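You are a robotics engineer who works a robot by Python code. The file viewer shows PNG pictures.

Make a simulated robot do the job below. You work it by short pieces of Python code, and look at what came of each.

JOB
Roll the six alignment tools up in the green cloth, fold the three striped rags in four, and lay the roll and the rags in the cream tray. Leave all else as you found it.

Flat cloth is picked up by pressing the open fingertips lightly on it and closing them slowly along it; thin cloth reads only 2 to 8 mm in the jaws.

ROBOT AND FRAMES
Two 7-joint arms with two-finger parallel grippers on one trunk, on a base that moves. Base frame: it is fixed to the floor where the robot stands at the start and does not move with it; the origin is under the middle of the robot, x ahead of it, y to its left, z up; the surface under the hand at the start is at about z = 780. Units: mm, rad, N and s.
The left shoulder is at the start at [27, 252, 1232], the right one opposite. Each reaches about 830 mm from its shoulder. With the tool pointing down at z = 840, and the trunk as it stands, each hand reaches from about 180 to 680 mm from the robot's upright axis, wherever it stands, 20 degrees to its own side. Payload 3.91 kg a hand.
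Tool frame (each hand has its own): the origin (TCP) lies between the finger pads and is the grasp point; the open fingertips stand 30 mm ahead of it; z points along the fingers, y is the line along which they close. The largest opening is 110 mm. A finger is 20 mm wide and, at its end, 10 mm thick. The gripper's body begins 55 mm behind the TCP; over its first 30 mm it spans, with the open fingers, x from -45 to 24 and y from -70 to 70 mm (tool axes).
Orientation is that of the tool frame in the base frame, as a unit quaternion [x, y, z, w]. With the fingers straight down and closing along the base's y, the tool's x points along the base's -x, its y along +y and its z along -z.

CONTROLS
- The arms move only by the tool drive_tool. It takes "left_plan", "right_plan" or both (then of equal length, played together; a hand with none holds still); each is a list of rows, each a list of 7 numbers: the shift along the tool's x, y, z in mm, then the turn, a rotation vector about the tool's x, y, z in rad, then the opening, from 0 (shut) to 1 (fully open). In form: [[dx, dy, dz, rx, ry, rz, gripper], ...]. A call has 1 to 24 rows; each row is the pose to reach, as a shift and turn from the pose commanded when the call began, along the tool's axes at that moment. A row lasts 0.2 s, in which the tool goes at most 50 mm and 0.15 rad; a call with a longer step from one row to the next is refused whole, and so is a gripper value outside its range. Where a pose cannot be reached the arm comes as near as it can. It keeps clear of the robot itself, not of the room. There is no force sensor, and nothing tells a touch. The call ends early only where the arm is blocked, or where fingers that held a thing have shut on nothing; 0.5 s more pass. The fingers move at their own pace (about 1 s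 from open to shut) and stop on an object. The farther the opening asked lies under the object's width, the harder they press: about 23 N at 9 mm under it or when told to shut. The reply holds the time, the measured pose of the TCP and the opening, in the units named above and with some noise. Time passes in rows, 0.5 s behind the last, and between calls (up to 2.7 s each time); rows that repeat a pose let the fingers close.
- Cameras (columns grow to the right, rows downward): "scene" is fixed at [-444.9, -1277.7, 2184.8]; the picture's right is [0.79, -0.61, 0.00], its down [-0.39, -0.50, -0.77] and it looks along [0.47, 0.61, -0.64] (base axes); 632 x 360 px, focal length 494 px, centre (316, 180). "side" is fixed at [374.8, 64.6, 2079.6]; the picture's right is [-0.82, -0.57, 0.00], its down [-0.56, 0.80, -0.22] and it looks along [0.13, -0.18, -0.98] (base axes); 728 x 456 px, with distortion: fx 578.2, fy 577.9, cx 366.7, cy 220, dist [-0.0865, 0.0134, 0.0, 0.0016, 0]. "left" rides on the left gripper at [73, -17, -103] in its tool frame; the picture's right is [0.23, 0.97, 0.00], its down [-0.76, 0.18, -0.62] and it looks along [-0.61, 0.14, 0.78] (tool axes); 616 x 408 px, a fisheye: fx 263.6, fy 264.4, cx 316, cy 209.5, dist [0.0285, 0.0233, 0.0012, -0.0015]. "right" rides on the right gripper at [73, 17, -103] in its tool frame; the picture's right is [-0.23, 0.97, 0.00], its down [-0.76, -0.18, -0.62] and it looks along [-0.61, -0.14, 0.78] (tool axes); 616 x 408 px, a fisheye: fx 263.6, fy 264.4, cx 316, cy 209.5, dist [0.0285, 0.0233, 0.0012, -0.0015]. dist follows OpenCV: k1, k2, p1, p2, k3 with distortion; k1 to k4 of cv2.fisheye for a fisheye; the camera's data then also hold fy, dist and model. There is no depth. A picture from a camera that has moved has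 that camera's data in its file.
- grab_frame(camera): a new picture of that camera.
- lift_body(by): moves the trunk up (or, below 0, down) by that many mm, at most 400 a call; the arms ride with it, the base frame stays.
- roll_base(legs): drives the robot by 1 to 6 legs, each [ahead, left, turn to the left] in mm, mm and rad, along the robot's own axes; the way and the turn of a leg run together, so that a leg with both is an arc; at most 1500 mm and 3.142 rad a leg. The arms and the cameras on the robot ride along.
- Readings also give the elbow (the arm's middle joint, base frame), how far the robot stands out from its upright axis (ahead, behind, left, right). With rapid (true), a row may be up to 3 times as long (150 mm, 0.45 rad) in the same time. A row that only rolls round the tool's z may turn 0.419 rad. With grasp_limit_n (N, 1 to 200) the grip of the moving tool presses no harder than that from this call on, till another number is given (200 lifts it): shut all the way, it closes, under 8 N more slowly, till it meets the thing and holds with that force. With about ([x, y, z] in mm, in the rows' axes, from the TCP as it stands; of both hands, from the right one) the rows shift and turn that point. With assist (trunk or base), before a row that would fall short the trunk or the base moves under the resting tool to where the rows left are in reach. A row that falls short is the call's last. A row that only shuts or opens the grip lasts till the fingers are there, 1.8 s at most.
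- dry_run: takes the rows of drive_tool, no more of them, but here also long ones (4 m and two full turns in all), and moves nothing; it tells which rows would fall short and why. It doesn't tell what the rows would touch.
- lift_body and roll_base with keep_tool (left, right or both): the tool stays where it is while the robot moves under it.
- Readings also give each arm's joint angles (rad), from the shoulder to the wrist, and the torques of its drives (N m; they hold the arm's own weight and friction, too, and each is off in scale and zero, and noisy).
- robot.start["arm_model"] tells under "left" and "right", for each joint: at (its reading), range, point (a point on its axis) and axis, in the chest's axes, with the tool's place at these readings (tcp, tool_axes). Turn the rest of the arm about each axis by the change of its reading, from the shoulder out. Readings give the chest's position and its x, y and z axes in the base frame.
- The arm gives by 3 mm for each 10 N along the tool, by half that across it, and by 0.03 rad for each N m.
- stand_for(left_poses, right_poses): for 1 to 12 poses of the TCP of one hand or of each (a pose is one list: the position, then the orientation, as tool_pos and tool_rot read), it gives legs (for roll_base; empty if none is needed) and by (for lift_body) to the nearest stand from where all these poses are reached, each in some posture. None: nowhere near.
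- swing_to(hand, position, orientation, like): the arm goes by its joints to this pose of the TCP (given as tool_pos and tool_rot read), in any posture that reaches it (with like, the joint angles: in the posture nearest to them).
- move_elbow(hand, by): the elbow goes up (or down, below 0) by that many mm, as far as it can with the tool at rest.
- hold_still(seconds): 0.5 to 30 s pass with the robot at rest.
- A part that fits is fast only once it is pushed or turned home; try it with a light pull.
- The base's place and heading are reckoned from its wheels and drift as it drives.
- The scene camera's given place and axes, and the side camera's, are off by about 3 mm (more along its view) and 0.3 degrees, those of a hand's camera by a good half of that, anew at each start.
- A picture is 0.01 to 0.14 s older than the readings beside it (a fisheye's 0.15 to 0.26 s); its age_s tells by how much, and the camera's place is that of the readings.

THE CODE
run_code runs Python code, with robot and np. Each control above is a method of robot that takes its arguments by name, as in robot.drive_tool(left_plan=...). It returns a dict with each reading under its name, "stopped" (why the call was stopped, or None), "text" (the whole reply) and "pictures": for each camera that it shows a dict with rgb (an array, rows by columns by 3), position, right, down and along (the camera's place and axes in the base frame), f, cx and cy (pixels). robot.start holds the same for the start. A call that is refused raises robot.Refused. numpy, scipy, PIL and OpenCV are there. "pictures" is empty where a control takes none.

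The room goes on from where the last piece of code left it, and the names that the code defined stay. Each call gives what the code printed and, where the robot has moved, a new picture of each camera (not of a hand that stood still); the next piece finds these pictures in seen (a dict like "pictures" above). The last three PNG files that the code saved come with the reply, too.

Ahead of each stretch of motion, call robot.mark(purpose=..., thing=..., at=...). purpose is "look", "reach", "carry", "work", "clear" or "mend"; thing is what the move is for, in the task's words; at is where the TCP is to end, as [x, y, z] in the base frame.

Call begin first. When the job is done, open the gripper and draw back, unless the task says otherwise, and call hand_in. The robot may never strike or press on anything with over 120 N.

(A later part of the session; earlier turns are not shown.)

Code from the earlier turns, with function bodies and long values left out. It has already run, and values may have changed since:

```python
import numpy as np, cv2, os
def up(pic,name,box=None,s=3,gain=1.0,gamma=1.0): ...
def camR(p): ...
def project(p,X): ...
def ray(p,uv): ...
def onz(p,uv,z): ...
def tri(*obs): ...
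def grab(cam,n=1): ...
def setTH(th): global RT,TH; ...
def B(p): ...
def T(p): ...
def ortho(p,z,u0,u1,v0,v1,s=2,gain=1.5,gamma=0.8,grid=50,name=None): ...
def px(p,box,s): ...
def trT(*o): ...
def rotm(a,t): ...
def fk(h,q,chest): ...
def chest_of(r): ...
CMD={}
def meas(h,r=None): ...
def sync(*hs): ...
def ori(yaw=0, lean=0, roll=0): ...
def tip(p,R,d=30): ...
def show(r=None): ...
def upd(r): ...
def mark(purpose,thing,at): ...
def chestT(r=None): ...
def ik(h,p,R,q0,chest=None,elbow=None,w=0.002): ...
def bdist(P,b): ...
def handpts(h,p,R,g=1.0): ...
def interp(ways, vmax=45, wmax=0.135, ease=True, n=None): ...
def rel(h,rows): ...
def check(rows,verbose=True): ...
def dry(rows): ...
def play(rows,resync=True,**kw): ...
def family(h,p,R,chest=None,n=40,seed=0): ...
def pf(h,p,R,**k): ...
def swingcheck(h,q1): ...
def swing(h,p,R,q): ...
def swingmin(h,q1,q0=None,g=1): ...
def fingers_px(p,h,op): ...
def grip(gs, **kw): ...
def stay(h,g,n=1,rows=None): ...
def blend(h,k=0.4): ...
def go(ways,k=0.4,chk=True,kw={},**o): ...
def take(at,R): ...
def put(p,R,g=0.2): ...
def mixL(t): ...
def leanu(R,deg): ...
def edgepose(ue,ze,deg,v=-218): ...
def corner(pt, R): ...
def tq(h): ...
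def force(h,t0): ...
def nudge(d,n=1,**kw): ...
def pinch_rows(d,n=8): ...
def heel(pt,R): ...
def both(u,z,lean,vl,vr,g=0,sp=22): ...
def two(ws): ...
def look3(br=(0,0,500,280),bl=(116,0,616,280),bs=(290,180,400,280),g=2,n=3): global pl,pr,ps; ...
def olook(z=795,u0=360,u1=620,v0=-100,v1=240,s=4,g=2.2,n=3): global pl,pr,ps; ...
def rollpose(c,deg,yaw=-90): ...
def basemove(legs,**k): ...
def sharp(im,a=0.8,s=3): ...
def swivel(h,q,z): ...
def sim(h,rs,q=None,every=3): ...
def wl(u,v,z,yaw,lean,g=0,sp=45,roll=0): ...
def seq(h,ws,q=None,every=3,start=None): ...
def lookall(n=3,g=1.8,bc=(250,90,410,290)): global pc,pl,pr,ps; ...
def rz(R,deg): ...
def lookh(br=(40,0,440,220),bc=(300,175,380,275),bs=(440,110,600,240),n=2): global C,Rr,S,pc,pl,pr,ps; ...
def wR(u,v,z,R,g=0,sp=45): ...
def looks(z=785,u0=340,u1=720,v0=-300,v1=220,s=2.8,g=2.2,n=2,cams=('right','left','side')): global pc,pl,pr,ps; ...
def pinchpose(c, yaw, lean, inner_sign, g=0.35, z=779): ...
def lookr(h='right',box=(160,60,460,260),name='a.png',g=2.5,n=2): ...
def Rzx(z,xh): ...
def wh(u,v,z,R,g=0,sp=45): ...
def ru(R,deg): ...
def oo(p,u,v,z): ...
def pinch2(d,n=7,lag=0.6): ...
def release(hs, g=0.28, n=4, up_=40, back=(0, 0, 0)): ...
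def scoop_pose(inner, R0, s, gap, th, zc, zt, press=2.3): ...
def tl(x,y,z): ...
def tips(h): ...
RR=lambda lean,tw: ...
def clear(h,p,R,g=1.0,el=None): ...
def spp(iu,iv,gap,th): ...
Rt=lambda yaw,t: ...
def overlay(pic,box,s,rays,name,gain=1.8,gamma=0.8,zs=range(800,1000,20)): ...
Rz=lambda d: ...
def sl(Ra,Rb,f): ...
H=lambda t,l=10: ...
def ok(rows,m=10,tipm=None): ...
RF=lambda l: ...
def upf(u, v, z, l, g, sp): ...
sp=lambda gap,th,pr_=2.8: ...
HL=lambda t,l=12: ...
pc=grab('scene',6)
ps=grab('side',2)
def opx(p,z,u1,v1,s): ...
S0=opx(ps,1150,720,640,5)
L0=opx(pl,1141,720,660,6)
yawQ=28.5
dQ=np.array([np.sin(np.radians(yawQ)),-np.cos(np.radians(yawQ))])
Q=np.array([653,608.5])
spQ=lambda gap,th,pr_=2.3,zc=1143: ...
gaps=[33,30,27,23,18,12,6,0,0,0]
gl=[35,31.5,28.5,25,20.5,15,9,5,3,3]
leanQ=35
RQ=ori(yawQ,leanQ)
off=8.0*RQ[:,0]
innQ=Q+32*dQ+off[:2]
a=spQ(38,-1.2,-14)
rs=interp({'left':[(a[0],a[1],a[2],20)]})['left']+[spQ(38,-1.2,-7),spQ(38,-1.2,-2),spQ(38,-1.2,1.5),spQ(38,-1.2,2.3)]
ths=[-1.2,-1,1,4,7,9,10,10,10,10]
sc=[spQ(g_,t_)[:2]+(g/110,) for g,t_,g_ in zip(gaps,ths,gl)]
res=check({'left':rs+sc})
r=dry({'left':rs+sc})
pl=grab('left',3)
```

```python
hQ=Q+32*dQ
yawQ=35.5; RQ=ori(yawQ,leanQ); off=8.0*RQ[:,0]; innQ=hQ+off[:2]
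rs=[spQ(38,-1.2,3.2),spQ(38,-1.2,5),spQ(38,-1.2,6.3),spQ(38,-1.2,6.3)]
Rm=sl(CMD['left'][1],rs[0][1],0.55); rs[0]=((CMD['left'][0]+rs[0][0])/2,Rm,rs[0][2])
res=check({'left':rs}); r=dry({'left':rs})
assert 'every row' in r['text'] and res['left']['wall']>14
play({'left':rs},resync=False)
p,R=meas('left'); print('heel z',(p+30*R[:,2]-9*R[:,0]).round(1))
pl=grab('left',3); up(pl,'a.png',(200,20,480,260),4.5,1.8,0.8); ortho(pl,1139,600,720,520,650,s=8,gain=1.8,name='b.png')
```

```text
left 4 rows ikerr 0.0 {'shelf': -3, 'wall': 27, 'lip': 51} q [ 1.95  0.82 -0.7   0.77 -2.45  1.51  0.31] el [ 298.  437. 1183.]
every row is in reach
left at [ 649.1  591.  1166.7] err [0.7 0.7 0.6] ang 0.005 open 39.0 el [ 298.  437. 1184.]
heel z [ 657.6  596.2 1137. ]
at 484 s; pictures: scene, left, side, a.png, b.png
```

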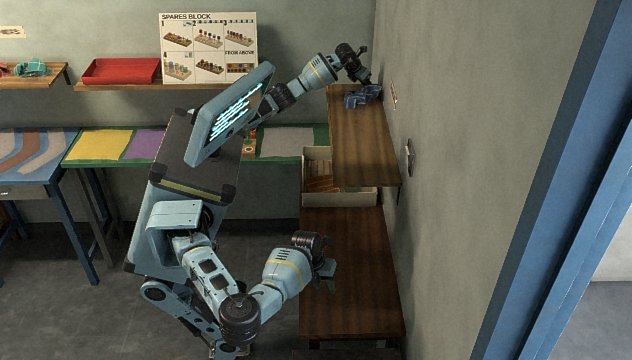

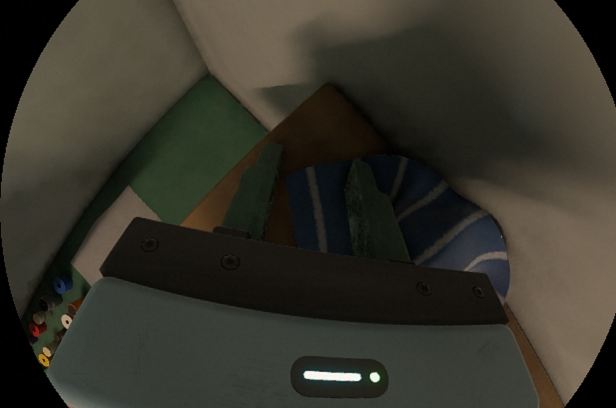

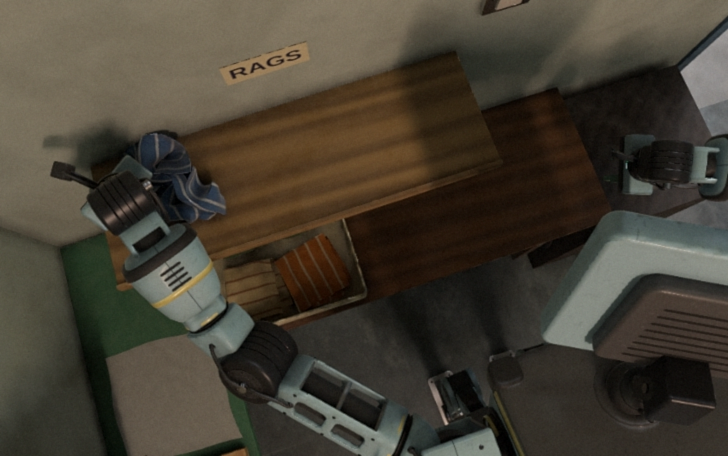

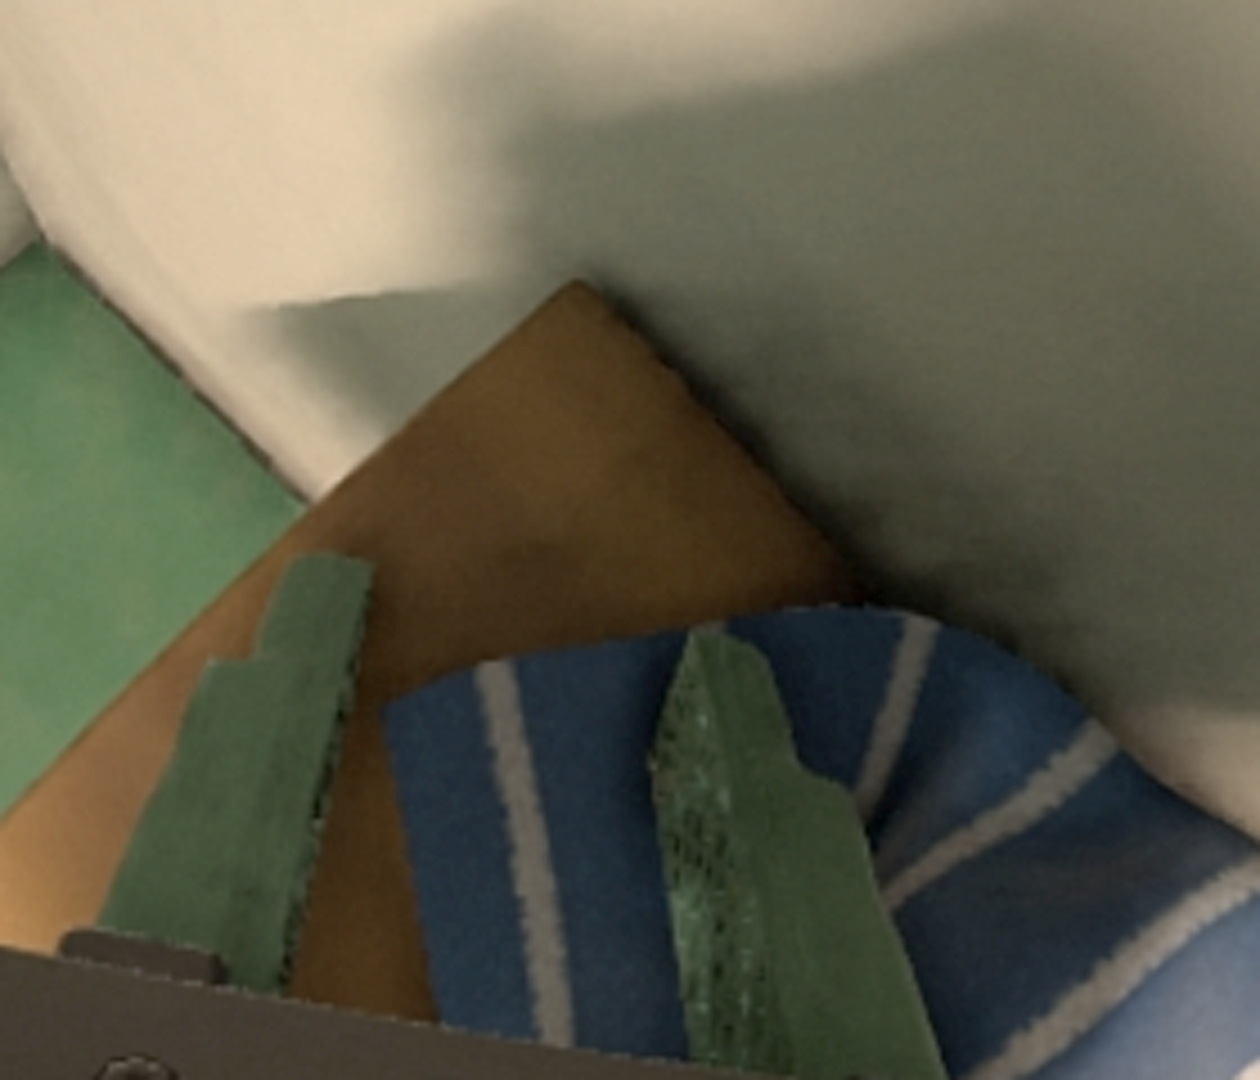

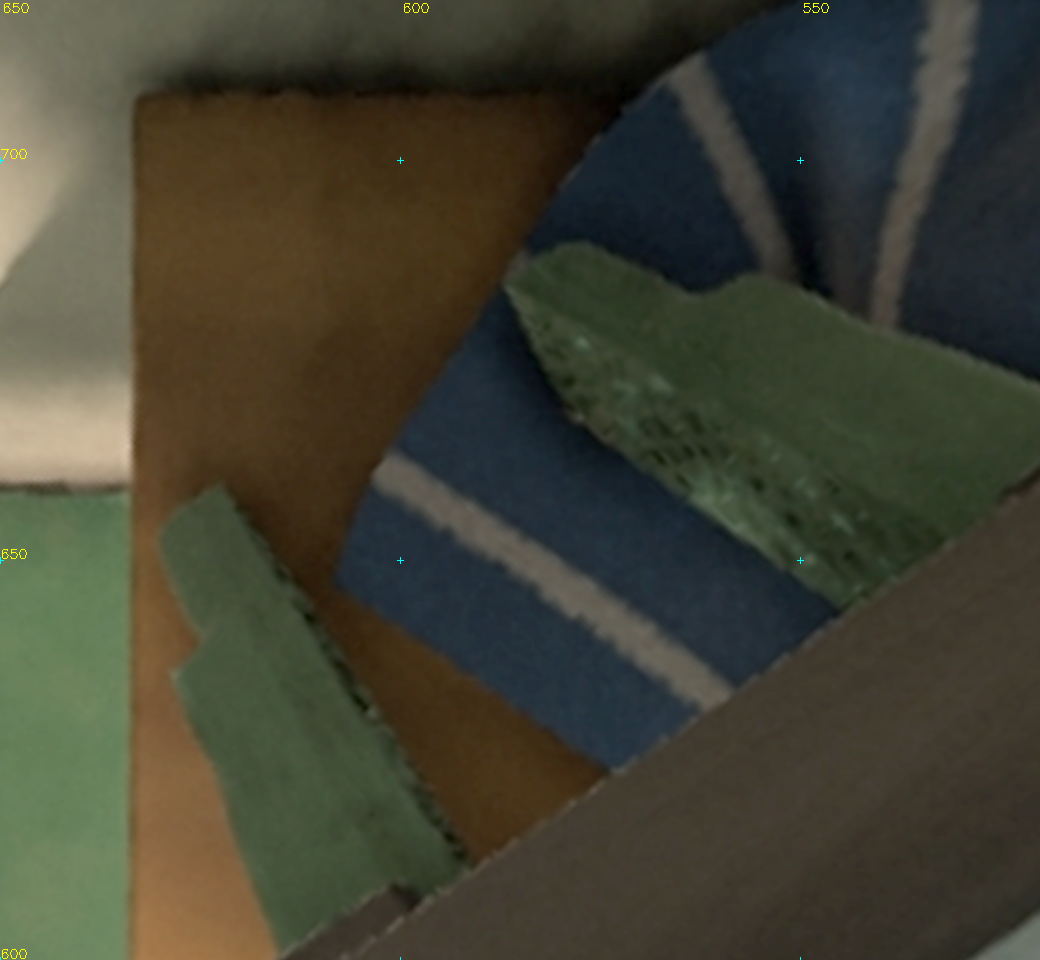

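```python
sc=[spQ(38,-1.2,2.6,1137.2)]+[spQ(g_,t_,2.6,1137.2)[:2]+(g/110,) for g,t_,g_ in zip(gaps,ths,gl)]
pe,Re,_=sc[-1]
lift=[(pe+np.array([-1,-1,5]),Re,0),(pe+np.array([-5,-4,17]),Re,0),(pe+np.array([-12,-10,32]),Re,0)]
rows={'left':sc+lift}; res=check(rows); r=dry(rows)
assert 'every row' in r['text'] and res['left']['wall']>14
mark('work','blue rag: pinch the corner',pe)
play(rows)
pl=grab('left',3); up(pl,'a.png',(200,20,480,260),4.5,1.8,0.8); pc=grab('scene',3); up(pc,'b.png',(335,60,395,116),16,1.8,0.8)
```

```text
left 14 rows ikerr 0.0 {'shelf': -5, 'wall': 9, 'lip': 44} q [ 2.04  0.74 -0.82  0.76 -2.61  1.64  0.41] el [ 317.  413. 1204.]
every row is in reach
Traceback (most recent call last):
  File "code245", line 5, in <module>
    assert 'every row' in r['text'] and res['left']['wall']>14
           ^^^^^^^^^^^^^^^^^^^^^^^^^^^^^^^^^^^^^^^^^^^^^^^^^^^
AssertionError
at 484 s; pictures: scene, side
```

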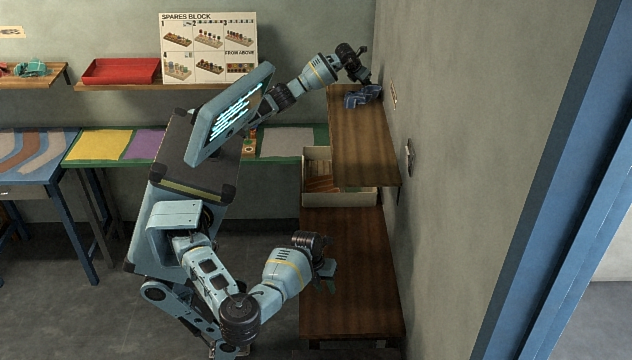

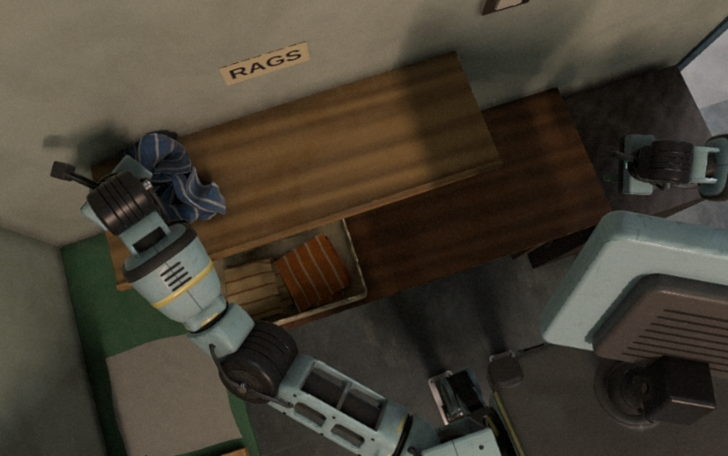

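```python
ths=[-1.2,-1,1,3,5,5,5,5,5,5]; drift=[0,0,0,0,1,2.5,4,5,5,5]
yq=RQ[:,1]
sc=[spQ(38,-1.2,2.6,1137.2)]
for g,t_,g_,d_ in zip(gaps,ths,gl,drift):
    p_,R_,_=spQ(g_,t_,2.6,1137.2); sc.append((p_-d_*yq,R_,g/110))
pe,Re,_=sc[-1]
lift=[(pe+np.array([-1,-1,5]),Re,0),(pe+np.array([-5,-4,17]),Re,0),(pe+np.array([-12,-10,32]),Re,0)]
rows={'left':sc+lift}; res=check(rows); r=dry(rows)
assert 'every row' in r['text'] and res['left']['wall']>14
mark('work','blue rag: pinch the corner',pe)
play(rows)
pl=grab('left',3); up(pl,'a.png',(200,20,480,260),4.5,1.8,0.8); pc=grab('scene',3); up(pc,'b.png',(335,60,395,116),16,1.8,0.8)
```

```text
left 14 rows ikerr 0.0 {'shelf': -5, 'wall': 19, 'lip': 45} q [ 2.02  0.78 -0.77  0.8  -2.54  1.62  0.38] el [ 307.  425. 1198.]
every row is in reach
left at [ 646.3  568.1 1196.9] err [ 0.9  0.7 -0.2] ang 0.005 open 2.2 el [ 307.  424. 1200.]
at 488 s; pictures: scene, left, side, a.png, b.png
```

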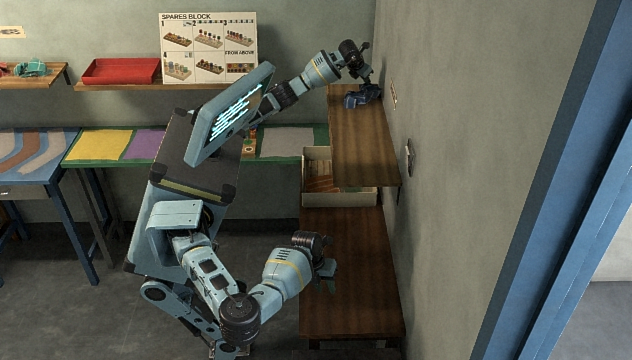

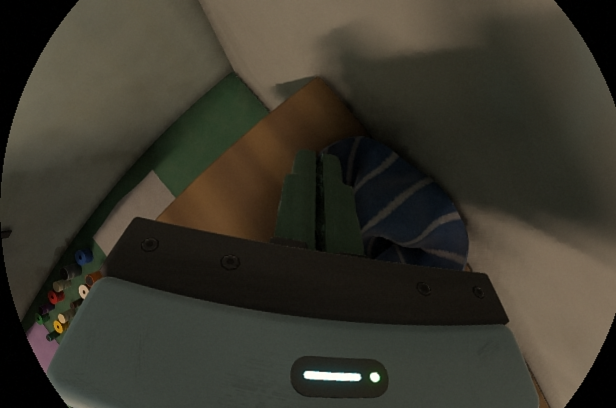

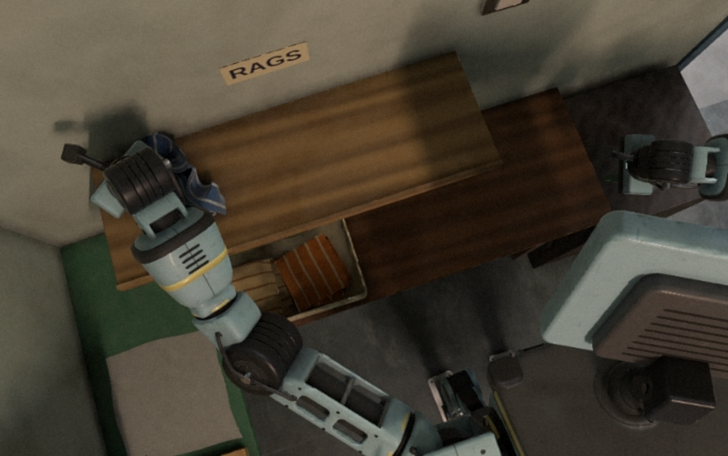

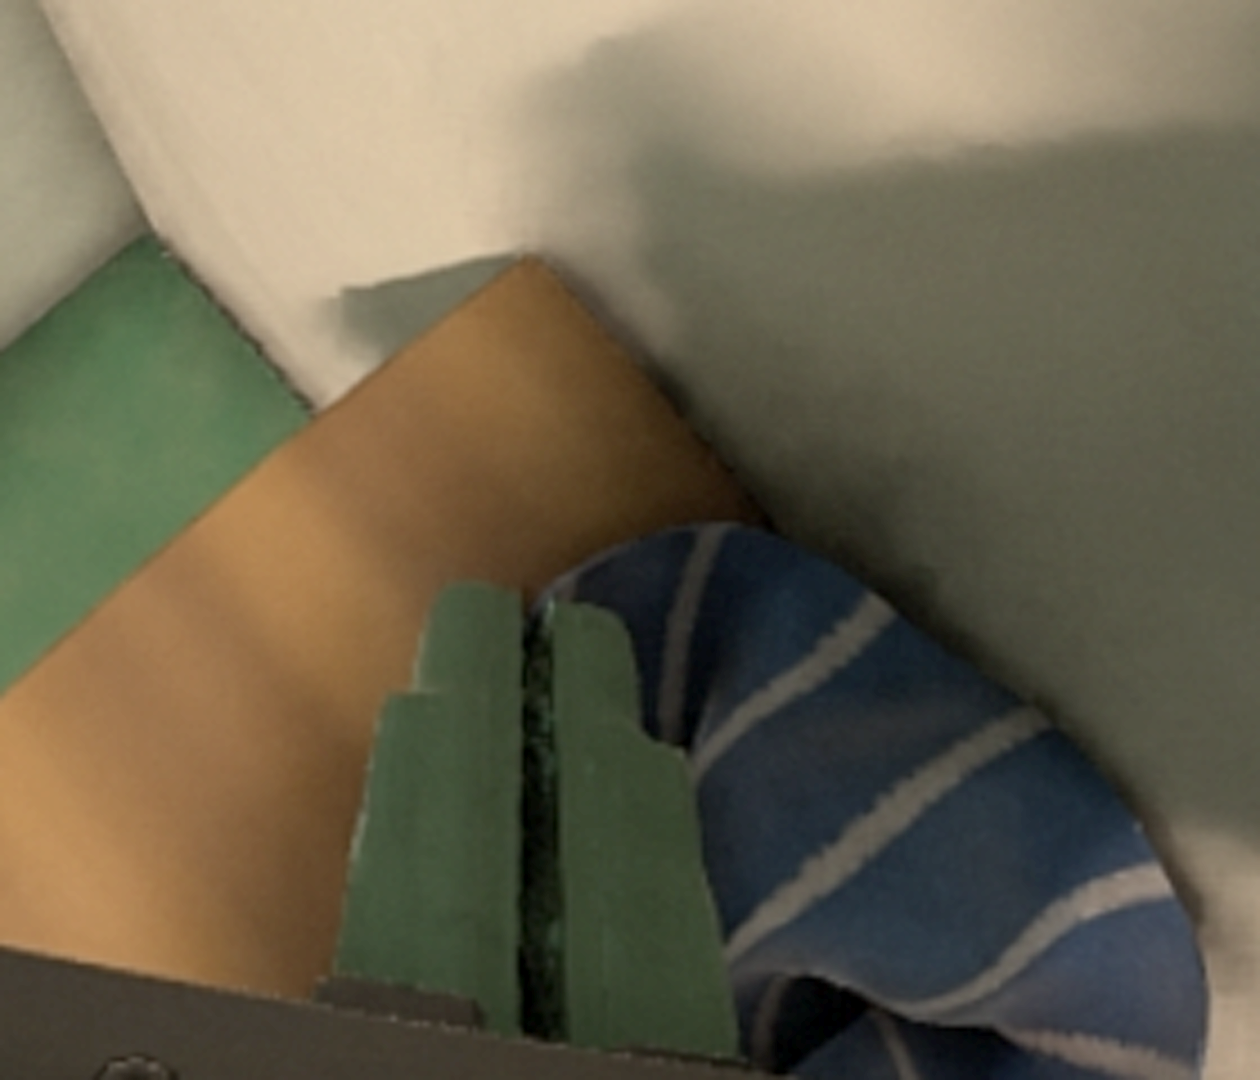

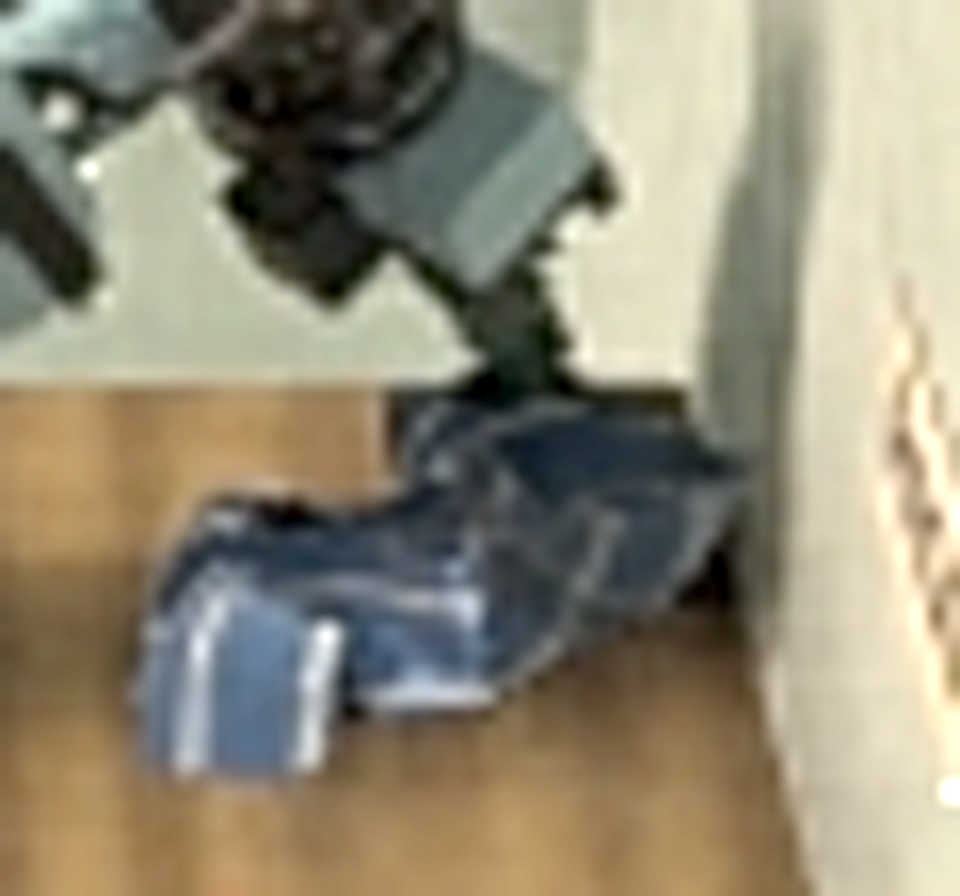

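```python
sync()
H2=lambda t,l=10: ru(ori(180,-l),t)
up_=[wR(630,545,1235,ori(40,36),0,30),wR(545,470,1345,ori(55,40),0,40),wR(450,370,1400,ori(75,38),0,40),wR(415,230,1360,leanu(ori(95,25),15),0,40),wR(415,120,1250,leanu(ori(110,10),20),0,40),wR(425,50,1150,leanu(ori(120,5),25),0,35)]
q1,rs1=seq('left',up_,every=3)
st=(rs1[-1][0],rs1[-1][1],0)
fold=[wR(400,-110,1100,leanu(ori(150,0),15),0),wR(395,-260,1055,H2(-12)),wR(397,-240,1022,H2(-15)),wR(397,-165,958,H2(-20)),wR(397,-75,885,H2(-25)),wR(397,5,834,H2(-28)),wR(397,68,829,H2(-28)),wR(398,25,856,H2(-15)),wR(398,-35,860,H2(0)),wR(398,-100,828,H2(14)),wR(398,-129,801,H2(20)),wR(398,-158,845,H2(15))]
q2,rs2=seq('left',fold,q=q1,start=st,every=3)
print('right')
rf=[wR(450,-150,920,ori(90,76),0.26),wR(480,-20,910,ori(90,76),0.26),wR(560,-150,980,ru(ori(140,0),30)),wR(619,-285,1055,H2(0,0)),wR(620,-262,1022,H2(0,0)),wR(621,-183,958,H2(0,0)),wR(621,-90,885,H2(10,0)),wR(621,-6,834,H2(20,0)),wR(621,58,829,H2(28,0)),wR(622,20,854,H2(33,0)),wR(622,-37,860,H2(38,0)),wR(622,-100,828,H2(43,0)),wR(622,-129,801,H2(45,0))]
q3,rs3=seq('right',rf,every=4)
```

```text
0 [ 642.  563. 1208.] [ 2.03  0.79 -0.76  0.83 -2.53  1.65  0.39] [ 306.  427. 1201.] 0.0
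   3 [ 604.  521. 1281.] [ 2.1   0.81 -0.73  1.05 -2.52  1.87  0.54] [ 297.  433. 1219.] 0.0
   6 [ 541.  461. 1362.] [ 2.61  0.88 -1.45  1.23 -2.11  1.99  0.99] [ 247.  443. 1308.] 0.0
   9 [ 467.  386. 1416.] [ 2.95  0.7  -1.95  1.21 -1.75  1.99  1.34] [ 222.  399. 1385.] 55.4
   12 [ 422.  286. 1412.] [ 2.95  0.65 -1.91  1.45 -1.46  1.99  2.03] [ 227.  385. 1394.] 104.1
   15 [ 408.  187. 1366.] [ 2.95  0.61 -1.76  1.66 -1.16  1.99  2.73] [ 227.  372. 1403.] 40.5
   18 [ 407.  112. 1275.] [ 2.95  0.57 -1.85  1.77 -1.04  1.71  2.98] [ 233.  360. 1406.] 33.9
   21 [ 412.   55. 1192.] [ 2.95  0.42 -2.12  1.77 -0.94  1.31  2.98] [ 249.  318. 1417.] 93.0
   22 [ 414.   48. 1178.] [ 2.95  0.38 -2.17  1.77 -0.92  1.24  2.98] [ 253.  305. 1420.] 100.0
  min {'shelf': 39, 'wall': 35, 'lip': 47}
   0 [ 410.   27. 1171.] [ 2.95  0.26 -2.24  1.69 -0.8   1.19  2.98] [ 259.  270. 1426.] 112.1
   3 [ 393.  -89. 1136.] [ 2.95 -0.25 -2.55  1.45 -0.08  0.97  2.98] [ 258.  107. 1415.] 142.4
   6 [ 391. -195. 1112.] [ 2.95 -0.38 -2.55  1.68  0.54  0.45  2.98] [ 249.   67. 1402.] 156.3
   9 [ 391. -247. 1070.] [ 2.95 -0.38 -2.38  1.85  0.93  0.07  2.98] [ 246.   63. 1403.] 119.7
   12 [ 392. -150.  981.] [ 2.95 -0.38 -2.5   1.96  0.92  0.1   2.98] [ 248.   65. 1402.] 21.6
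   15 [392. -47. 900.] [ 2.57  0.02 -2.53  2.14  0.61 -0.24  2.84] [ 348.  196. 1331.] 0.0
   18 [392.  75. 855.] [ 2.34  0.58 -2.55  2.22  0.75 -0.35  2.13] [ 335.  375. 1243.] 0.0
   21 [393.   9. 887.] [ 2.5   0.14 -2.44  2.15  1.31 -0.56  2.03] [ 357.  234. 1312.] 0.0
   24 [ 393. -103.  860.] [ 2.32 -0.31 -2.28  1.64  1.78 -1.03  1.76] [ 355.   81. 1252.] 0.0
   27 [ 393. -166.  874.] [ 2.09 -0.35 -2.03  1.39  1.63 -1.39  1.7 ] [ 359.   65. 1186.] 0.0
  min {'tips': 17}
right
   0 [ 442. -321.  968.] [ 2.01  1.14 -1.65  2.22 -1.81  1.33 -0.14] [ 219. -589. 1169.] 0.0
   4 [ 443. -304.  955.] [ 1.82  1.3  -1.59  2.08 -1.3   0.85 -0.77] [ 169. -611. 1148.] 0.0
   8 [ 446. -249.  940.] [ 1.47  1.18 -1.42  1.86 -0.59  0.78 -1.54] [ 191. -594. 1096.] 0.0
   12 [ 454. -150.  924.] [ 1.4   0.93 -1.41  1.79 -0.53  0.67 -1.62] [ 243. -546. 1049.] 0.0
   16 [494. -55. 922.] [ 1.53  0.64 -1.51  1.62 -0.62  0.58 -1.52] [ 311. -474. 1044.] 0.0
   20 [ 527. -102.  959.] [ 1.86  0.66 -1.67  1.59 -0.89  0.79 -1.49] [ 334. -478. 1131.] 0.0
   24 [ 559. -164. 1005.] [ 2.1   0.64 -1.74  1.52 -1.09  1.09 -1.69] [ 338. -473. 1196.] 0.0
   28 [ 598. -243. 1058.] [ 2.24  0.55 -1.78  1.25 -1.18  1.48 -2.22] [ 345. -447. 1238.] 0.0
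   32 [ 620. -265. 1055.] [ 2.25  0.47 -1.83  1.14 -1.3   1.55 -2.51] [ 355. -423. 1243.] 0.0
   36 [ 621. -127.  940.] [ 2.04  0.21 -1.83  1.02 -1.32  1.32 -2.37] [ 386. -339. 1179.] 0.0
   40 [621.  30. 857.] [ 1.77 -0.15 -1.69  0.54 -1.23  1.09 -2.57] [ 372. -220. 1097.] 0.0
   44 [622. -98. 866.] [ 1.69  0.34 -1.52  0.98 -1.1   1.   -2.76] [ 365. -381. 1075.] 0.0
   46 [ 622. -150.  822.] [ 1.58  0.39 -1.45  0.88 -1.03  1.04 -2.98] [ 349. -398. 1045.] 0.0
  min {'shelf': 16, 'wall': 39, 'table': 32, 'brk': 20, 'lip': 28, 'tips': 14}
at 488 s; pictures: none, as the robot has not moved
```

```python
G=lambda yaw,t,s=0: ru(leanu(ori(yaw,0),t),s)
up_=[wR(632,545,1235,ori(33,42),0,30),wR(560,460,1345,ori(22,60),0,40),wR(480,350,1400,ori(8,72),0,40),wR(440,220,1370,G(15,72),0,40),wR(430,120,1260,G(55,55),0,40),wR(430,50,1150,G(100,32),0,35)]
q1,rs1=seq('left',up_,every=3)
st=(rs1[-1][0],rs1[-1][1],0)
fold=[wR(400,-110,1100,G(150,20,-10),0),wR(395,-260,1055,H2(-12)),wR(397,-240,1022,H2(-15)),wR(397,-165,958,H2(-20)),wR(397,-75,885,H2(-25)),wR(397,5,834,H2(-28)),wR(397,68,829,H2(-28)),wR(398,25,856,H2(-15)),wR(398,-35,860,H2(0)),wR(398,-100,828,H2(14)),wR(398,-129,801,H2(20)),wR(398,-158,845,H2(15))]
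q2,rs2=seq('left',fold,q=q1,start=st,every=3)
r=dry({'left':rs1})
```

```text
0 [ 641.  563. 1208.] [ 2.02  0.8  -0.76  0.87 -2.52  1.64  0.39] [ 302.  431. 1197.] 0.0
   3 [ 599.  517. 1282.] [ 1.98  0.93 -0.66  1.29 -2.42  1.74  0.47] [ 270.  463. 1190.] 0.0
   6 [ 535.  450. 1360.] [ 1.99  1.02 -0.57  1.69 -2.34  1.8   0.54] [ 246.  481. 1194.] 0.0
   9 [ 462.  365. 1407.] [ 2.02  1.03 -0.45  2.   -2.18  1.84  0.61] [ 239.  485. 1202.] 0.0
   12 [ 418.  252. 1391.] [ 2.13  0.88 -0.52  2.22 -2.07  1.99  1.07] [ 274.  454. 1225.] 0.0
   15 [ 408.  177. 1349.] [ 2.22  0.8  -0.73  2.34 -2.01  1.99  1.64] [ 291.  431. 1246.] 0.0
   18 [ 406.  133. 1294.] [ 2.29  0.73 -0.94  2.36 -1.89  1.99  2.25] [ 305.  409. 1264.] 0.0
   21 [ 406.   94. 1243.] [ 2.31  0.61 -1.1   2.3  -1.78  1.99  2.74] [ 326.  375. 1273.] 0.0
   24 [ 411.   62. 1197.] [ 2.13  0.54 -1.06  2.19 -1.79  1.99  2.98] [ 351.  354. 1227.] 32.8
   26 [ 414.   50. 1175.] [ 1.96  0.52 -0.95  2.12 -1.86  1.99  2.98] [ 359.  349. 1177.] 67.5
  min {'shelf': 40, 'wall': 37, 'lip': 45}
   0 [ 412.   44. 1173.] [ 1.91  0.5  -0.91  2.09 -1.89  1.99  2.98] [ 361.  345. 1163.] 81.9
   3 [ 398.   -8. 1157.] [ 1.41  0.19 -0.61  2.08 -2.4   1.99  2.98] [ 347.  253. 1008.] 161.3
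   6 [ 390.  -79. 1136.] [ 1.08 -0.25 -0.44  2.03 -2.84  1.99  2.98] [275. 111. 933.] 186.1
   9 [ 390. -178. 1114.] [ 1.01 -0.38 -0.33  1.89 -2.84  1.99  2.98] [252.  73. 932.] 256.2
   12 [ 391. -248. 1072.] [ 0.82 -0.38 -0.31  1.9  -2.84  1.94  2.98] [204.  74. 899.] 321.0
   15 [ 392. -151.  982.] [ 0.5  -0.38 -0.19  2.11 -2.84  1.89  2.98] [112.  77. 865.] 230.1
   18 [392. -48. 901.] [ 0.4  -0.38 -0.    2.17 -2.84  1.93  2.98] [ 84.  83. 859.] 138.7
   21 [392.  74. 856.] [ 0.4  -0.38  0.22  2.21 -2.84  1.99  2.98] [ 82.  89. 856.] 60.4
   24 [393.   9. 887.] [ 0.42 -0.27  0.05  2.24 -2.84  1.99  2.98] [ 87. 119. 847.] 153.9
   27 [ 393. -102.  860.] [ 0.61 -0.13 -0.25  1.93 -2.84  1.92  2.98] [150. 155. 851.] 273.0
   30 [ 393. -166.  874.] [ 0.78 -0.21 -0.37  1.69 -2.84  1.89  2.98] [199. 127. 876.] 306.2
  min {'shelf': 49, 'lip': 47, 'tips': 17}
every row is in reach
at 488 s; pictures: scene, side
```

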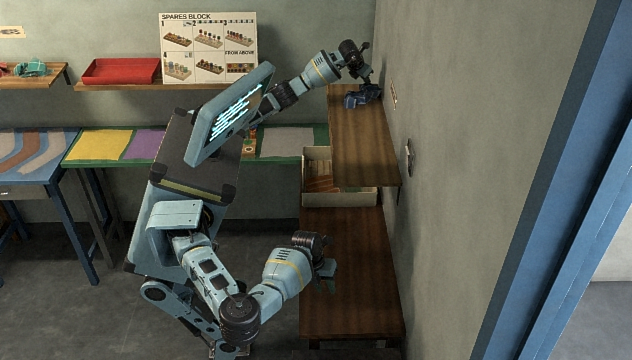

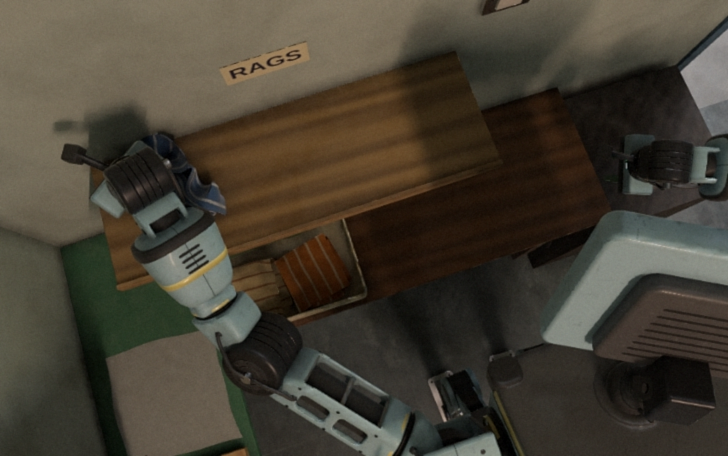

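```python
up_=[wR(632,545,1235,ori(30,42),0,30),wR(560,460,1345,G(10,58),0,40),wR(480,350,1400,G(-15,70),0,40),wR(440,220,1370,G(-50,68,-5),0,40),wR(430,130,1260,G(-100,50,0),0,40),wR(425,70,1150,G(-150,28,10),0,35)]
q1,rs1=seq('left',up_,every=3)
st=(rs1[-1][0],rs1[-1][1],0)
fold=[wR(400,-110,1100,G(-170,20,-10),0),wR(395,-260,1055,H2(-12)),wR(397,-240,1022,H2(-15)),wR(397,-165,958,H2(-20)),wR(397,-75,885,H2(-25)),wR(397,5,834,H2(-28)),wR(397,68,829,H2(-28)),wR(398,25,856,H2(-15)),wR(398,-35,860,H2(0)),wR(398,-100,828,H2(14)),wR(398,-129,801,H2(20)),wR(398,-158,845,H2(15))]
q2,rs2=seq('left',fold,q=q1,start=st,every=3)
allr=rs1+rs2
sub=allr[2::3]; print(len(sub)); r=dry({'left':sub})
```

```text
0 [ 641.  563. 1208.] [ 2.01  0.81 -0.76  0.87 -2.52  1.64  0.39] [ 302.  432. 1197.] 0.0
   3 [ 599.  520. 1282.] [ 1.97  0.95 -0.62  1.26 -2.34  1.71  0.39] [ 266.  466. 1189.] 0.0
   6 [ 536.  462. 1360.] [ 1.94  1.05 -0.41  1.54 -2.04  1.71  0.36] [ 236.  488. 1187.] 0.0
   9 [ 466.  376. 1407.] [ 2.    1.07 -0.39  1.9  -2.    1.76  0.33] [ 227.  493. 1198.] 0.0
   12 [ 424.  274. 1399.] [ 2.13  0.95 -0.51  2.15 -1.99  1.9   0.26] [ 256.  469. 1224.] 0.0
   15 [ 411.  202. 1369.] [ 2.2   0.83 -0.64  2.25 -1.94  1.99  0.12] [ 285.  439. 1243.] 0.0
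   18 [ 408.  163. 1329.] [ 2.27  0.78 -0.8   2.29 -1.85  1.99 -0.09] [ 293.  425. 1257.] 0.0
   21 [ 407.  134. 1285.] [ 2.31  0.73 -0.96  2.29 -1.77  1.99 -0.3 ] [ 303.  408. 1268.] 0.0
   24 [ 407.  106. 1246.] [ 2.31  0.64 -1.07  2.26 -1.71  1.99 -0.52] [ 320.  385. 1270.] 0.0
   27 [ 409.   82. 1207.] [ 2.29  0.56 -1.18  2.21 -1.65  1.99 -0.8 ] [ 337.  358. 1269.] 0.0
   30 [ 411.   65. 1176.] [ 2.28  0.48 -1.28  2.14 -1.6   1.99 -1.06] [ 349.  335. 1267.] 0.0
  min {'shelf': 39, 'wall': 37, 'lip': 48}
   0 [ 407.   45. 1170.] [ 2.27  0.45 -1.27  2.14 -1.6   1.94 -1.06] [ 355.  323. 1264.] 0.0
   3 [ 390.  -80. 1135.] [ 2.17  0.19 -1.28  2.   -1.68  1.74 -1.11] [ 382.  241. 1236.] 0.0
   6 [ 390. -213. 1106.] [ 2.14 -0.16 -1.35  1.57 -1.67  1.61 -1.34] [ 376.  125. 1224.] 0.0
   9 [ 392. -216. 1034.] [ 1.99 -0.1  -1.44  1.64 -1.78  1.45 -1.36] [ 384.  142. 1174.] 0.0
   12 [ 392. -114.  952.] [ 1.81  0.27 -1.54  2.01 -1.97  1.28 -1.34] [ 381.  265. 1112.] 0.0
   15 [392.  -9. 871.] [ 1.64  0.65 -1.64  2.17 -2.15  1.02 -1.49] [ 323.  382. 1070.] 0.0
   18 [392.  70. 864.] [ 1.66  0.87 -1.67  2.23 -2.08  0.98 -1.66] [ 280.  442. 1089.] 0.0
   21 [393. -27. 889.] [ 1.83  0.33 -1.7   2.03 -1.96  1.47 -1.4 ] [ 377.  285. 1113.] 0.0
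   24 [ 393. -135.  830.] [ 1.75 -0.24 -1.84  1.38 -1.9   1.68 -1.48] [ 363.   99. 1087.] 0.0
   26 [ 393. -166.  874.] [ 1.81 -0.27 -1.75  1.39 -1.86  1.69 -1.48] [ 364.   90. 1107.] 0.0
  min {'shelf': 33, 'lip': 32, 'tips': 17}
19
left hand would fall short: row 10, 13 (row 10: the arm would meet the robot's body; short by 40.0 mm and 5.428 rad; another posture of the arm reaches the last pose; with assist the robot looks for a place from which the rows are in reach)
at 488 s; pictures: scene, side
```

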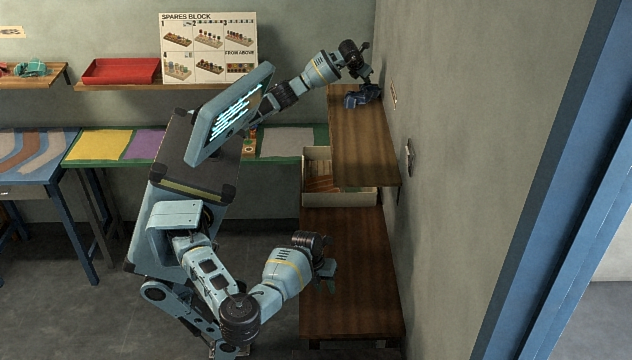

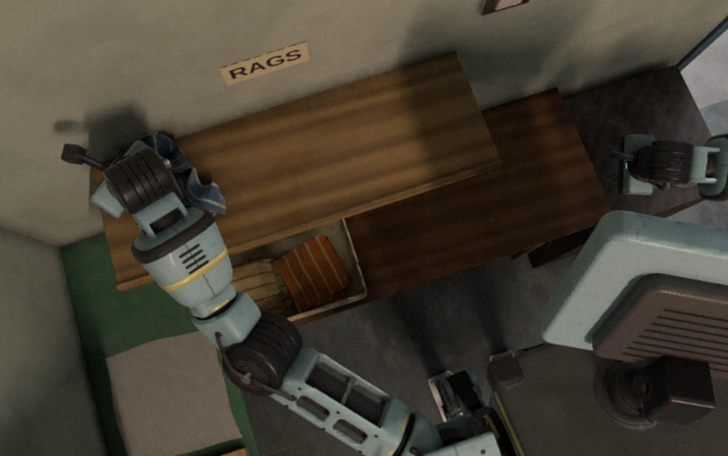

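```python
def relu(h,rs):
    out=np.array(rel(h,rs)); prev=np.zeros(3)
    for o in out:
        v=o[3:6]; n=np.linalg.norm(v)
        if n>1e-6:
            alt=v*(1-2*np.pi/n)
            if np.linalg.norm(alt-prev)<np.linalg.norm(v-prev): o[3:6]=alt
        prev=o[3:6].copy()
    return out.tolist()
print(robot.dry_run(left_plan=relu('left',sub))['text'][:600])
```

```text
left hand would fall short: row 13 (row 13: the arm would meet the other arm; short by 11.0 mm and 0.017 rad; another posture of the arm reaches the last pose; with assist the robot looks for a place from which the rows are in reach)
at 488 s; pictures: scene, side
```

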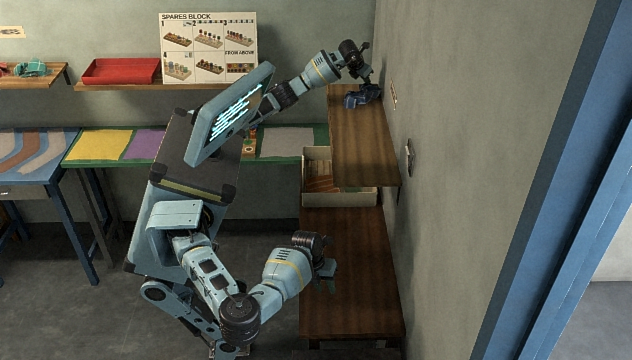

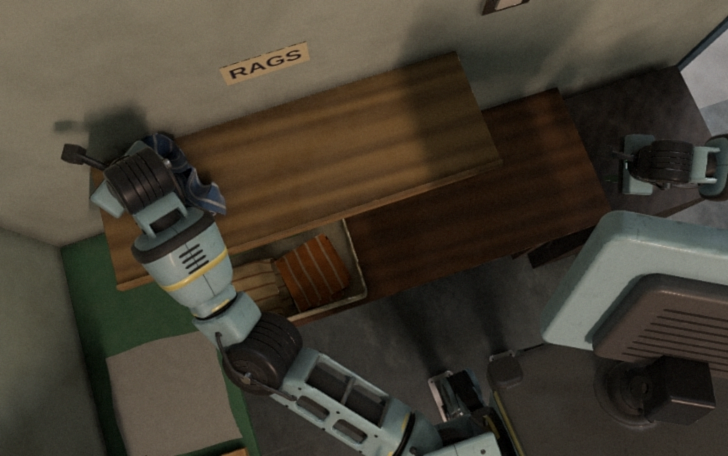

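```python
def PR(yaw,lean,t):  # in-plane lean, out-of-plane tilt (fingers toward the tool's -y side = left at yaw 0)
    return Rz(yaw)@ru(ori(0,lean),t)
pre=[wR(632,545,1235,ori(30,42),0,30),wR(560,460,1345,ori(18,58),0,40),wR(480,350,1400,ori(5,70),0,40),wR(440,230,1370,ori(0,70),0,40)]
for tp,yaw,ln,t in [((440,100,1150),0,40,25),((440,100,1150),-15,40,28),((440,40,1150),-20,40,28),((440,120,1150),-10,35,30)]:
    R=PR(yaw,ln,t); print(tp,yaw,ln,t,R[:,2].round(2))
    q1,rs1=seq('left',pre+[wR(tp[0],(tp[1]+230)/2,1260,sl(ori(0,70),R,0.5),0,40),wR(*tp,R,0,35)],every=50)
    print(robot.dry_run(left_plan=relu('left',rs1[::-1][::2][::-1]))['text'][:300])
for ln in (30,40):
    Hh=lambda t: ru(ori(0,ln),t)
    fold=[wR(400,-100,1100,Hh(-10),0),wR(395,-250,1055,Hh(-18)),wR(397,-165,958,Hh(-22)),wR(397,5,834,Hh(-28)),wR(397,68,829,Hh(-28)),wR(398,-35,860,Hh(0)),wR(398,-129,801,Hh(15)),wR(398,-158,845,Hh(10))]
    q2,rs2=seq('left',fold,q=q1,start=(rs1[-1][0],rs1[-1][1],0),every=4)
    L_=rs1[::-1][::3][::-1]+[w[:3] for w in fold]
    Rr_=[(CMD['right'][0]+np.array([150,-40,60]),CMD['right'][1],0.3)]*len(L_)
    print(ln,len(L_),robot.dry_run(left_plan=relu('left',L_),right_plan=rel('right',Rr_))['text'][:400])
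```

```text
(440, 100, 1150) 0 40 25 [ 0.64  0.32 -0.69]
   0 [ 641.  563. 1208.] [ 2.01  0.81 -0.76  0.87 -2.51  1.64  0.39] [ 301.  432. 1197.] 0.0
   20 [ 421.   90. 1171.] [ 2.44  0.49 -1.52  2.26 -1.76  1.99  1.48] [ 332.  336. 1306.] 0.0
  min {'shelf': 39, 'wall': 38, 'lip': 37}
every row is in reach
(440, 100, 1150) -15 40 28 [ 0.71  0.18 -0.68]
   0 [ 641.  563. 1208.] [ 2.01  0.81 -0.76  0.87 -2.51  1.64  0.39] [ 301.  432. 1197.] 0.0
   20 [ 419.   95. 1170.] [ 2.3   0.58 -1.37  2.36 -1.9   1.99  1.19] [ 336.  362. 1265.] 0.0
  min {'shelf': 40, 'wall': 38, 'lip': 37}
every row is in reach
(440, 40, 1150) -20 40 28 [ 0.73  0.12 -0.68]
   0 [ 641.  563. 1208.] [ 2.01  0.81 -0.76  0.87 -2.51  1.64  0.39] [ 301.  432. 1197.] 0.0
   21 [ 418.   36. 1170.] [ 2.28  0.41 -1.35  2.28 -1.93  1.99  1.19] [ 359.  311. 1266.] 0.0
  min {'shelf': 40, 'wall': 38, 'lip': 37}
left hand would fall short: row 10, 11 (row 10: the arm would meet the robot's body; short by 37.0 mm and 0.087 rad; another posture of the arm reaches the last pose; with assist the robot looks for a place from which the rows are in reach)
(440, 120, 1150) -10 35 30 [ 0.64  0.3  -0.71]
   0 [ 641.  563. 1208.] [ 2.01  0.81 -0.76  0.87 -2.51  1.64  0.39] [ 301.  432. 1197.] 0.0
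   20 [ 421.  111. 1171.] [ 2.41  0.57 -1.48  2.29 -1.77  1.99  1.25] [ 326.  360. 1293.] 0.0
  min {'shelf': 40, 'wall': 38, 'lip': 37}
every row is in reach
   0 [ 417.   97. 1169.] [ 2.4   0.55 -1.46  2.28 -1.74  1.97  1.32] [ 330.  353. 1292.] 0.0
   4 [ 390.  -40. 1140.] [ 2.27  0.28 -1.36  2.15 -1.72  1.76  1.84] [ 370.  269. 1265.] 0.0
   8 [ 381. -216. 1098.] [ 2.18 -0.16 -1.45  1.78 -1.94  1.58  2.01] [ 373.  125. 1236.] 0.0
   12 [ 382. -162.  988.] [ 1.99  0.04 -1.66  2.05 -2.24  1.42  2.19] [ 390.  189. 1169.] 0.0
   16 [382. -21. 869.] [ 1.78  0.52 -1.95  2.31 -2.74  1.17  2.24] [ 352.  346. 1095.] 0.0
   20 [382.  51. 864.] [ 1.81  0.71 -1.99  2.39 -2.7   1.17  2.08] [ 321.  402. 1108.] 0.0
   24 [383. -92. 852.] [ 1.83 -0.06 -1.93  1.86 -2.23  1.67  1.98] [ 381.  157. 1107.] 0.0
   27 [ 383. -163.  871.] [ 1.8  -0.24 -1.84  1.65 -2.21  1.71  1.9 ] [ 366.  100. 1101.] 0.0
  min {'shelf': 33, 'lip': 32, 'tips': 15}
30 15 every row is in reach
   0 [ 417.   97. 1169.] [ 2.4   0.55 -1.46  2.29 -1.76  1.97  1.33] [ 330.  353. 1292.] 0.0
   4 [ 386.  -42. 1137.] [ 2.27  0.25 -1.4   2.23 -1.87  1.81  1.94] [ 372.  258. 1266.] 0.0
   8 [ 376. -218. 1095.] [ 2.19 -0.21 -1.5   1.83 -2.1   1.66  2.12] [ 369.  108. 1235.] 0.0
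   12 [ 378. -162.  985.] [ 2.01 -0.03 -1.74  2.08 -2.4   1.55  2.34] [ 388.  166. 1172.] 0.0
   16 [378. -22. 866.] [ 2.22  0.06 -2.43  2.32 -2.84  1.24  2.98] [ 386.  206. 1225.] 12.3
   20 [378.  50. 861.] [ 2.1   0.42 -2.35  2.41 -2.84  1.28  2.56] [ 370.  321. 1182.] 17.3
   24 [379. -92. 849.] [ 2.02 -0.22 -2.16  1.91 -2.22  1.57  2.24] [ 376.  110. 1162.] 0.0
   27 [ 379. -162.  868.] [ 1.96 -0.34 -2.04  1.7  -2.18  1.62  2.11] [ 361.   69. 1148.] 0.0
  min {'shelf': 33, 'lip': 32, 'tips': 13}
40 15 left hand would fall short: row 11, 12, 13 (row 11: joint 5, 7 at its end (1 is at the shoulder); short by 44.0 mm and 0.035 rad; another posture of the arm reaches the last pose; with assist the robot looks for a place from which the rows are in reach)
at 488 s; pictures: scene, side
```

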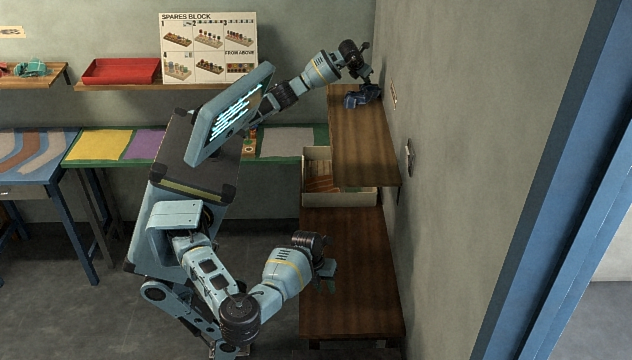

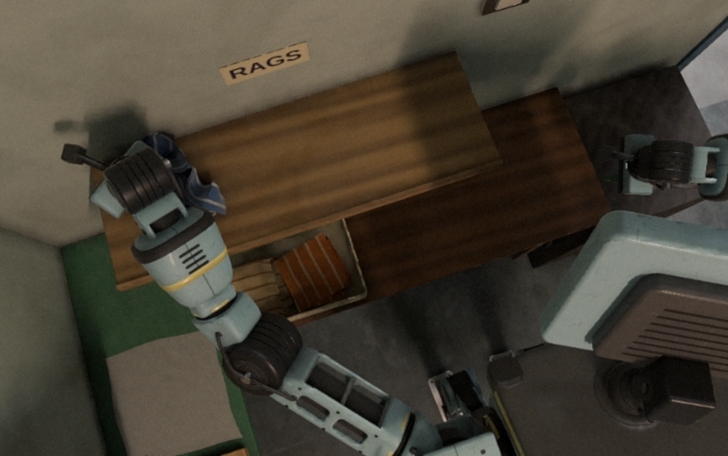

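```python
sync()
RB=PR(-8,40,26); RC=ori(90,76); Rp=CMD['right'][1]; tr=tips('right')
ways={'left':[wR(635,548,1235,ori(30,42),0,25),wR(565,470,1345,ori(18,58),0,32),wR(485,360,1400,ori(5,70),0,34),wR(442,235,1370,ori(0,70),0,34),wR(436,150,1260,sl(ori(0,70),RB,0.5),0,32),wR(436,105,1152,RB,0,24)],
      'right':[wR(*tr,Rp,0.3),wR(*tr,Rp,0.3),wR(452,-300,938,sl(Rp,RC,0.2),0.3),wR(460,-250,935,sl(Rp,RC,0.5),0.28),wR(470,-190,935,sl(Rp,RC,0.8),0.26),wR(478,-130,935,RC,0.26)]}
rows=interp(ways); res=check(rows); print(len(rows['left']))
sub={h:rs[::-1][::2][::-1] for h,rs in rows.items()}; r=dry(sub)
assert 'every row' in r['text'] and all(v>=10 for h in res for k,v in res[h].items())
mark('carry','blue rag: off the shelf, to hang over the table',rows['left'][-1][0])
play(rows)
robot.hold_still(seconds=2.0)
pr=grab('right',1); pl=grab('left',1); ps=grab('side',1); pc=grab('scene',1)
up(pl,'a.png',None,2,1.8,0.8); up(pr,'b.png',None,2,2.0,0.8); up(pc,'c.png',(270,130,390,270),7,1.6,0.8)
```

```text
left 26 rows ikerr 0.0 {'shelf': 38, 'wall': 37, 'lip': 42} q [ 2.38  0.56 -1.43  2.33 -1.82  1.99  1.33] el [ 331.  356. 1286.]
right 26 rows ikerr 0.0 {} q [ 1.36  0.9  -1.26  1.73 -0.62  0.77 -1.51] el [ 246. -540. 1041.]
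26
every row is in reach
left at [ 415.    97.5 1173.8] err [-0.5 -0.2  1.1] ang 0.003 open 2.1 el [ 303.  359. 1334.]
right at [ 478.  -159.   942.2] err [-0.   0.1 -0.1] ang 0.007 open 30.1 el [ 248. -542. 1045.]
at 498 s; pictures: scene, right, left, side, a.png, b.png, c.png
```

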